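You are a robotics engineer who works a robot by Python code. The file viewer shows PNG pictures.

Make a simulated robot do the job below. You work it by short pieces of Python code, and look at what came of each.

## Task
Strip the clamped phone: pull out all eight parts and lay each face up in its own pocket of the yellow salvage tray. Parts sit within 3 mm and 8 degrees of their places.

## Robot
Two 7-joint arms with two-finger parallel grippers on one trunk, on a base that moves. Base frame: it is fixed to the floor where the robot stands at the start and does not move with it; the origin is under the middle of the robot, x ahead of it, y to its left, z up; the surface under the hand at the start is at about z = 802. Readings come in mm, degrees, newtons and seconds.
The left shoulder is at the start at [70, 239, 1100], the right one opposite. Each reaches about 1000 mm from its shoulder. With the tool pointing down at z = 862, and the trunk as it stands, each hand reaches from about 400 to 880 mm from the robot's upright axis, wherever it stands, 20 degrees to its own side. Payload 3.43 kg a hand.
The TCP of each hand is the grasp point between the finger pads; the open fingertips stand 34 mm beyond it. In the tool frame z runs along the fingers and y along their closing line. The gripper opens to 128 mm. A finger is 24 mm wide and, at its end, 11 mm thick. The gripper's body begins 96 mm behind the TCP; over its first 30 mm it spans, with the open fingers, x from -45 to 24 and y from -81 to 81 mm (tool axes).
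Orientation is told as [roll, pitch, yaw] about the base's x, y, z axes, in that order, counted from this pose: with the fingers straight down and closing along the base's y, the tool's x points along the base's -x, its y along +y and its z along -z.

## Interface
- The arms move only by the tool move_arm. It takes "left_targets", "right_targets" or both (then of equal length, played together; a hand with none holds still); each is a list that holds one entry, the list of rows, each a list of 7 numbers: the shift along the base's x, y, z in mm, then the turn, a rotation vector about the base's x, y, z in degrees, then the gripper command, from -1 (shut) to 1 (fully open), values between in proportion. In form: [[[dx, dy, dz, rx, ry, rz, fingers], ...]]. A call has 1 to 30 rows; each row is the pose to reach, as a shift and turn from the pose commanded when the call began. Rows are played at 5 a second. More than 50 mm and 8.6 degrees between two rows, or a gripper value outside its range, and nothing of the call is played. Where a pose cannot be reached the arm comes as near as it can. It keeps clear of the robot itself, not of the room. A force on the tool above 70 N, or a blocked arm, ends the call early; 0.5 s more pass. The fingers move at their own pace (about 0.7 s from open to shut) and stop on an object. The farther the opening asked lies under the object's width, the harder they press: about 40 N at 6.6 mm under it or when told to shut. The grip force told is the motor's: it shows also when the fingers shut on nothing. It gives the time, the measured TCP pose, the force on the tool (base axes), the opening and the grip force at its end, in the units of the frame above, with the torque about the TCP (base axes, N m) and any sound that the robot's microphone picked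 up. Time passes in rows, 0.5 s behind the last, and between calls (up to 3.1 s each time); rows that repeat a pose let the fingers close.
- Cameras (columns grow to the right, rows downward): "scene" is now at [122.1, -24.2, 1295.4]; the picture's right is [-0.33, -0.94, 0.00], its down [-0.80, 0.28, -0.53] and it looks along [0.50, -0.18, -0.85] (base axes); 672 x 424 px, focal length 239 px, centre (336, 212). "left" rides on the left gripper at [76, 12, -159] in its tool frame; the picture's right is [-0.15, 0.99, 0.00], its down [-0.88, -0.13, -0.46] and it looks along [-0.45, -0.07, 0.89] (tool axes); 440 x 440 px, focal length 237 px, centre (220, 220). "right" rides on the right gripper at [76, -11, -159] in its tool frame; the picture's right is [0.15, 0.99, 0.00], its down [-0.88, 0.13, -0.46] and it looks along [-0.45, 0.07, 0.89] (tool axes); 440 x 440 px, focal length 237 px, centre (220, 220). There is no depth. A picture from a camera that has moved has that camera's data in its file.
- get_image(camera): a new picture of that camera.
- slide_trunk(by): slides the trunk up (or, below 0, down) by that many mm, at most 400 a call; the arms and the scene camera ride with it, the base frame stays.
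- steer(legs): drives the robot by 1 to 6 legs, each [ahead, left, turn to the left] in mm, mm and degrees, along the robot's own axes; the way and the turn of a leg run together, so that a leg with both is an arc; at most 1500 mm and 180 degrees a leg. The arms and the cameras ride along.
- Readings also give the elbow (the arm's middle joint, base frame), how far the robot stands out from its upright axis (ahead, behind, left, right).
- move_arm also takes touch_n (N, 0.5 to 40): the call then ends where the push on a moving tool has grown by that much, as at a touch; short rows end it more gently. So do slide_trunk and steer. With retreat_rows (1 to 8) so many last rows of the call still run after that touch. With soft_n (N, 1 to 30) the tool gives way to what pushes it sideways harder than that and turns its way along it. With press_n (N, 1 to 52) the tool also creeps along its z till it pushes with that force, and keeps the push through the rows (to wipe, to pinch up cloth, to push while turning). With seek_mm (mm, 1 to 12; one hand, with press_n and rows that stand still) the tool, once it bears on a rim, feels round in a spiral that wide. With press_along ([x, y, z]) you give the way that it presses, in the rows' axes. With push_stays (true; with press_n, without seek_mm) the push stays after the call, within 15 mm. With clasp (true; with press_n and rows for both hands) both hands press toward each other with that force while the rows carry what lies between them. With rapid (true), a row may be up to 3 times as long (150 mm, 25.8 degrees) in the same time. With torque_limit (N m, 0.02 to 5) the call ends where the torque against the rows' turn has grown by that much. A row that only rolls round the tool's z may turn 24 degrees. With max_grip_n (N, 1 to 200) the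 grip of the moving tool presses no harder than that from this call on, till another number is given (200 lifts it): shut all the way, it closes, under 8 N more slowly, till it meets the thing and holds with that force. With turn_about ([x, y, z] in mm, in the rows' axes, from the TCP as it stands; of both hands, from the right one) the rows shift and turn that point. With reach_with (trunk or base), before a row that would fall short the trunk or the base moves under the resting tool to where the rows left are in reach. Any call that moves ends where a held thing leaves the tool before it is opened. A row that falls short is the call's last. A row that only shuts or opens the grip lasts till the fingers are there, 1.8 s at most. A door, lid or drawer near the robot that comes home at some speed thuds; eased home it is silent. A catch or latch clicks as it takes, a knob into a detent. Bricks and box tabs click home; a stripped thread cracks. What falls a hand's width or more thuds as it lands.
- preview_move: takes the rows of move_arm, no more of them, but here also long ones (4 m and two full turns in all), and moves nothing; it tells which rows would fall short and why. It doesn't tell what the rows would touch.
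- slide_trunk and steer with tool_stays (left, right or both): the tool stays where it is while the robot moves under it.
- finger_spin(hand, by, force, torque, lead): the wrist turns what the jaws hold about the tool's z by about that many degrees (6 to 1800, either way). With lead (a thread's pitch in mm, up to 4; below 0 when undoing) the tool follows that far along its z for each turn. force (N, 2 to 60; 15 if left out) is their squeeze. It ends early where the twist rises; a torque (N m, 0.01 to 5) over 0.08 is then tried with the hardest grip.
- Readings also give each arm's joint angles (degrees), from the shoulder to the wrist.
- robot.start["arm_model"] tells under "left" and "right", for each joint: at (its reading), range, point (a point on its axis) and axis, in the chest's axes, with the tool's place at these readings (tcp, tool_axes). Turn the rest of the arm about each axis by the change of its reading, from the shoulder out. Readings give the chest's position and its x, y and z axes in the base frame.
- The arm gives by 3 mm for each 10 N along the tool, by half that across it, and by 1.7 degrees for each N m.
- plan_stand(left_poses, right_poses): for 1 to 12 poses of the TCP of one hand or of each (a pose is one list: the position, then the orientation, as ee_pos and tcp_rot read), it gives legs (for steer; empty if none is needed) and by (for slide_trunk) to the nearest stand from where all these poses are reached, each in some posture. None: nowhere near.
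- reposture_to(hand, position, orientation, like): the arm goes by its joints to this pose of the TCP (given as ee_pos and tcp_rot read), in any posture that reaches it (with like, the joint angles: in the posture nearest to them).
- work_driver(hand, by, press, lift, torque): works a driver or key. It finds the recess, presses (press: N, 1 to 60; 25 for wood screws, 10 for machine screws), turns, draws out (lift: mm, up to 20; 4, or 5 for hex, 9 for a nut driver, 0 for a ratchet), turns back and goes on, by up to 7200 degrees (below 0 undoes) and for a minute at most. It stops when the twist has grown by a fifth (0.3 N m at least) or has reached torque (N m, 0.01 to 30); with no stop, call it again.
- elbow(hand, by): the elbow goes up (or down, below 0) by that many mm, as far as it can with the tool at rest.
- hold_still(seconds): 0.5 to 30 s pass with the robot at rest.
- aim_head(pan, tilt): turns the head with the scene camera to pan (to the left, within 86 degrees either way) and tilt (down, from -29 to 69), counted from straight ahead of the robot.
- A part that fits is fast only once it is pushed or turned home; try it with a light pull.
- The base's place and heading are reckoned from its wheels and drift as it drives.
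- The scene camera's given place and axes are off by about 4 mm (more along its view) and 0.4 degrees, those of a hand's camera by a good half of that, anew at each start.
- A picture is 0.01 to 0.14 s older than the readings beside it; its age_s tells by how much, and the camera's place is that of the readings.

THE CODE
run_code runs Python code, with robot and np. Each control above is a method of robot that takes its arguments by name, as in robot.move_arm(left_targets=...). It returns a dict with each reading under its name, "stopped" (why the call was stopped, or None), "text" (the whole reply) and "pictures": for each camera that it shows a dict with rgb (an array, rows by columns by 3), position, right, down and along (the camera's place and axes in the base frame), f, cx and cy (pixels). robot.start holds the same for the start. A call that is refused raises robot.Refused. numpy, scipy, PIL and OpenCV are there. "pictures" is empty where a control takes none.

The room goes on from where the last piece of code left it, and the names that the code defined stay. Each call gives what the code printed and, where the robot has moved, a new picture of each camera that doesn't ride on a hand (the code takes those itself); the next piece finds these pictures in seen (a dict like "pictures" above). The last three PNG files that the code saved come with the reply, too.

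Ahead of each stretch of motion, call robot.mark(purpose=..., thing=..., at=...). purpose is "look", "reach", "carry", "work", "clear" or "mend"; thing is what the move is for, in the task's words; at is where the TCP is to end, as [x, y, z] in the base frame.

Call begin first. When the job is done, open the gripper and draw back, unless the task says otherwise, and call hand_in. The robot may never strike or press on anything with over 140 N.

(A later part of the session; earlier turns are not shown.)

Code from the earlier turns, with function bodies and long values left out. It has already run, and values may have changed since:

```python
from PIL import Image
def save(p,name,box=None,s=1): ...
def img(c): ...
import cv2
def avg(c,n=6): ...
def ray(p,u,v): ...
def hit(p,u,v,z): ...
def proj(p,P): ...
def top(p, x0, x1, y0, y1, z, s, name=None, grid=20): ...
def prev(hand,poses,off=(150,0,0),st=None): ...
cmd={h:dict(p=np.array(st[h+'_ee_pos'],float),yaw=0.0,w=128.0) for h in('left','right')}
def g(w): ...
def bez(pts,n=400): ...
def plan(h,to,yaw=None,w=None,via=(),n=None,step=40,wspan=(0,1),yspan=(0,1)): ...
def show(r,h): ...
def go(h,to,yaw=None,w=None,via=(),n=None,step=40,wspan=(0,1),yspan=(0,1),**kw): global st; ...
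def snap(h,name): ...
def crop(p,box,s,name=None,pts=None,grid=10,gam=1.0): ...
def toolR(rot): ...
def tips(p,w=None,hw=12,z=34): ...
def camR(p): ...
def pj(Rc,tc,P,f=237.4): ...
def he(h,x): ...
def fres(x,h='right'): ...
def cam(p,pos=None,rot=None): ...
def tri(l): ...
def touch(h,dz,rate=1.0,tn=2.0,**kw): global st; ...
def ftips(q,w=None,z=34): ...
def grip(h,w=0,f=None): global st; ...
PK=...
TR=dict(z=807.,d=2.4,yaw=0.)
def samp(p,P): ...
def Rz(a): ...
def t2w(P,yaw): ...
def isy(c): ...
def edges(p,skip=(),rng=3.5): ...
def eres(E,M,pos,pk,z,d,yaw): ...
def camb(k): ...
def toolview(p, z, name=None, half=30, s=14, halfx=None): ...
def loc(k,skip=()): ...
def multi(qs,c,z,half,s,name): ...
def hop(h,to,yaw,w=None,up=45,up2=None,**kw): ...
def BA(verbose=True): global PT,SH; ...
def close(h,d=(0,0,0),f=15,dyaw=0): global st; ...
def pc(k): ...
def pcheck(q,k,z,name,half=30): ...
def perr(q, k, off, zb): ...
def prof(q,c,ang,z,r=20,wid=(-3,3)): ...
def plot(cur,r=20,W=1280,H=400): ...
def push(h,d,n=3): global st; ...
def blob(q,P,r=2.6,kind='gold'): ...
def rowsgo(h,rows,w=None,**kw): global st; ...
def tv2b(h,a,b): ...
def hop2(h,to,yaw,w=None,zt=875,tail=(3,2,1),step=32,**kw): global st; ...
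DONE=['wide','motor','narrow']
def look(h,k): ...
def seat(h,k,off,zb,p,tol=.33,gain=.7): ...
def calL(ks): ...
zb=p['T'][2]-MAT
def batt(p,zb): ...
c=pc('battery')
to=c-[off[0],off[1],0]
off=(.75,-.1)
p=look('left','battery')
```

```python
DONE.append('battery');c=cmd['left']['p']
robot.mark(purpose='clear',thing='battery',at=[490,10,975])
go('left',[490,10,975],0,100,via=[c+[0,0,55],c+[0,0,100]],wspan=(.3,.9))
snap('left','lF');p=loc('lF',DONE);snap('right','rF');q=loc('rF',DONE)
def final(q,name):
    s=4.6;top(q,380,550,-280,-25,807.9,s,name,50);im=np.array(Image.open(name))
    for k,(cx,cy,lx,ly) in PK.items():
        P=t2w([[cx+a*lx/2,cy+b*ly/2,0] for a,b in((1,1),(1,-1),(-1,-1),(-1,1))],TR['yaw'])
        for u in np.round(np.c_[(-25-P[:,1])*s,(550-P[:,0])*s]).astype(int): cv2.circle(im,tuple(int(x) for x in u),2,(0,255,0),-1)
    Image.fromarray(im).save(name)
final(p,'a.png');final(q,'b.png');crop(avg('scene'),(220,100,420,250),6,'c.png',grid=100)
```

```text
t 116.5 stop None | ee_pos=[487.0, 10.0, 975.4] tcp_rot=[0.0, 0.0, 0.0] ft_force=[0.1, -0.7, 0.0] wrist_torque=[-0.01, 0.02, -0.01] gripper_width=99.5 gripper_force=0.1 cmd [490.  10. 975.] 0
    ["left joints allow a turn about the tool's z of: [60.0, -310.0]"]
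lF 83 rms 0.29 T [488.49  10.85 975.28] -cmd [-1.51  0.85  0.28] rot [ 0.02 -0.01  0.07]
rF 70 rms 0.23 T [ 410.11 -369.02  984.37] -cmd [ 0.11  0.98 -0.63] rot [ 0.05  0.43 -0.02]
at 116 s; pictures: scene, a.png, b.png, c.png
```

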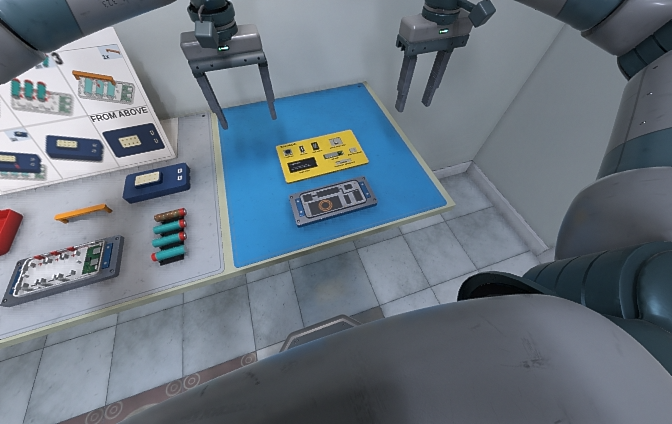

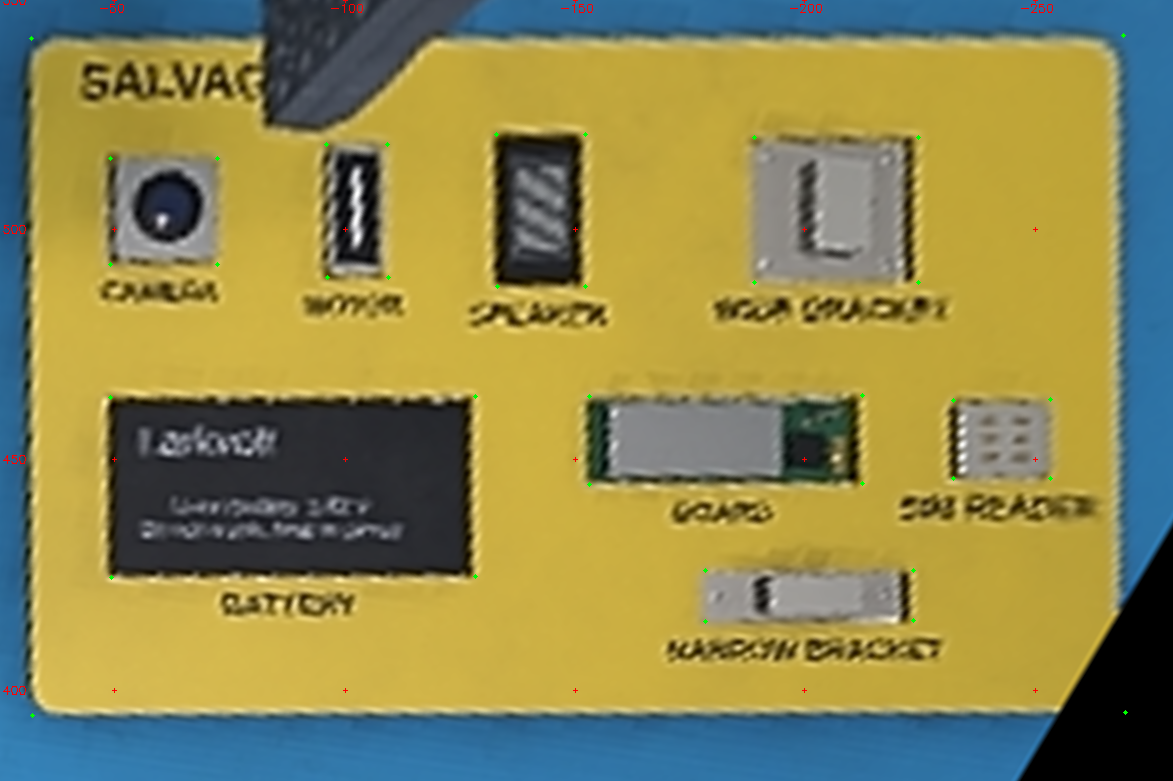

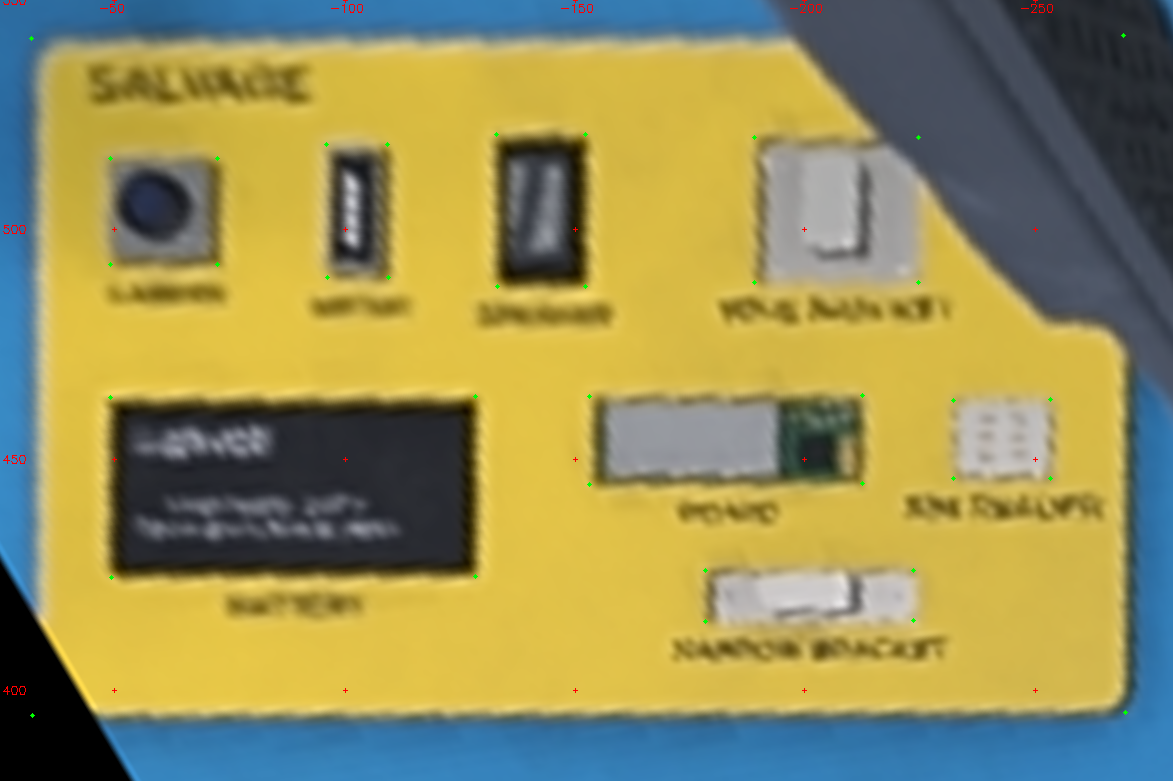

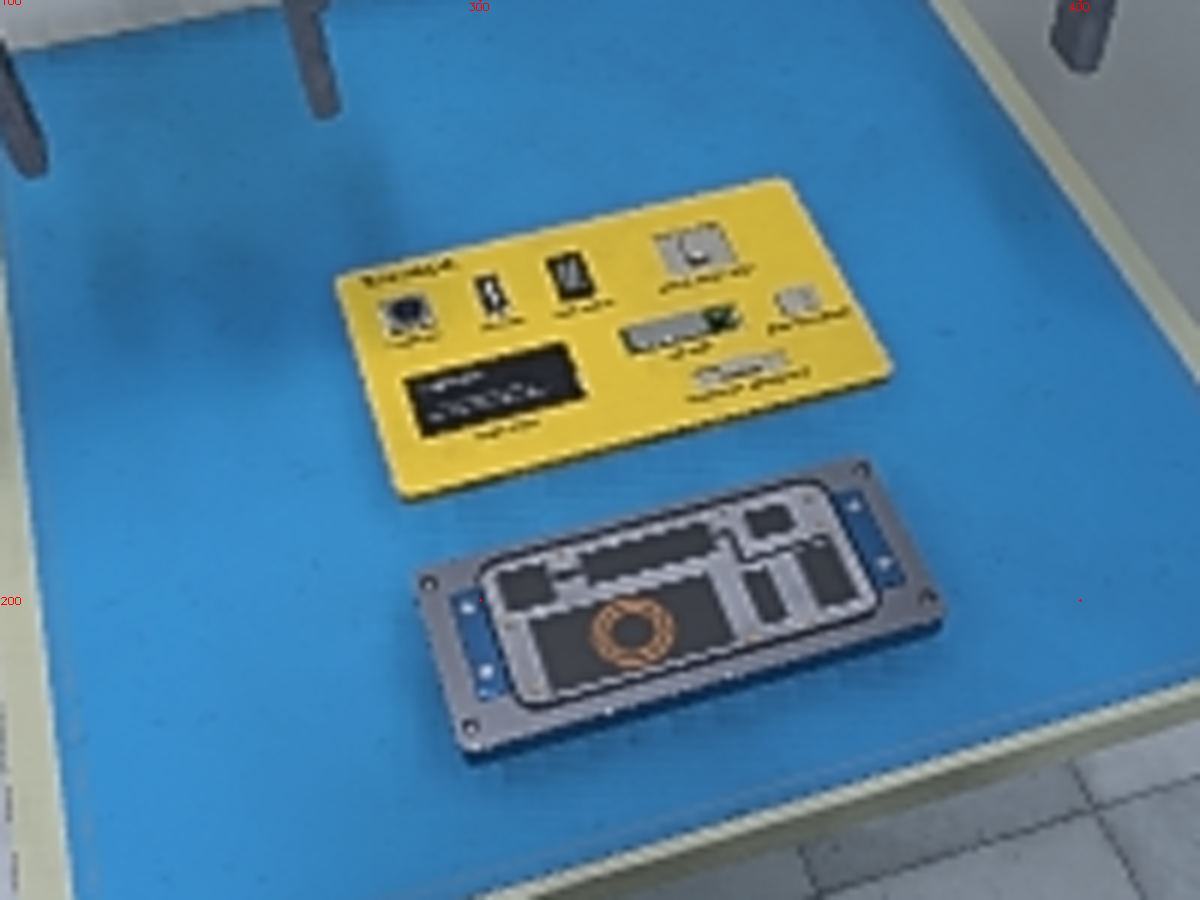

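Request:
hand_in()

```text
Handed in.
```

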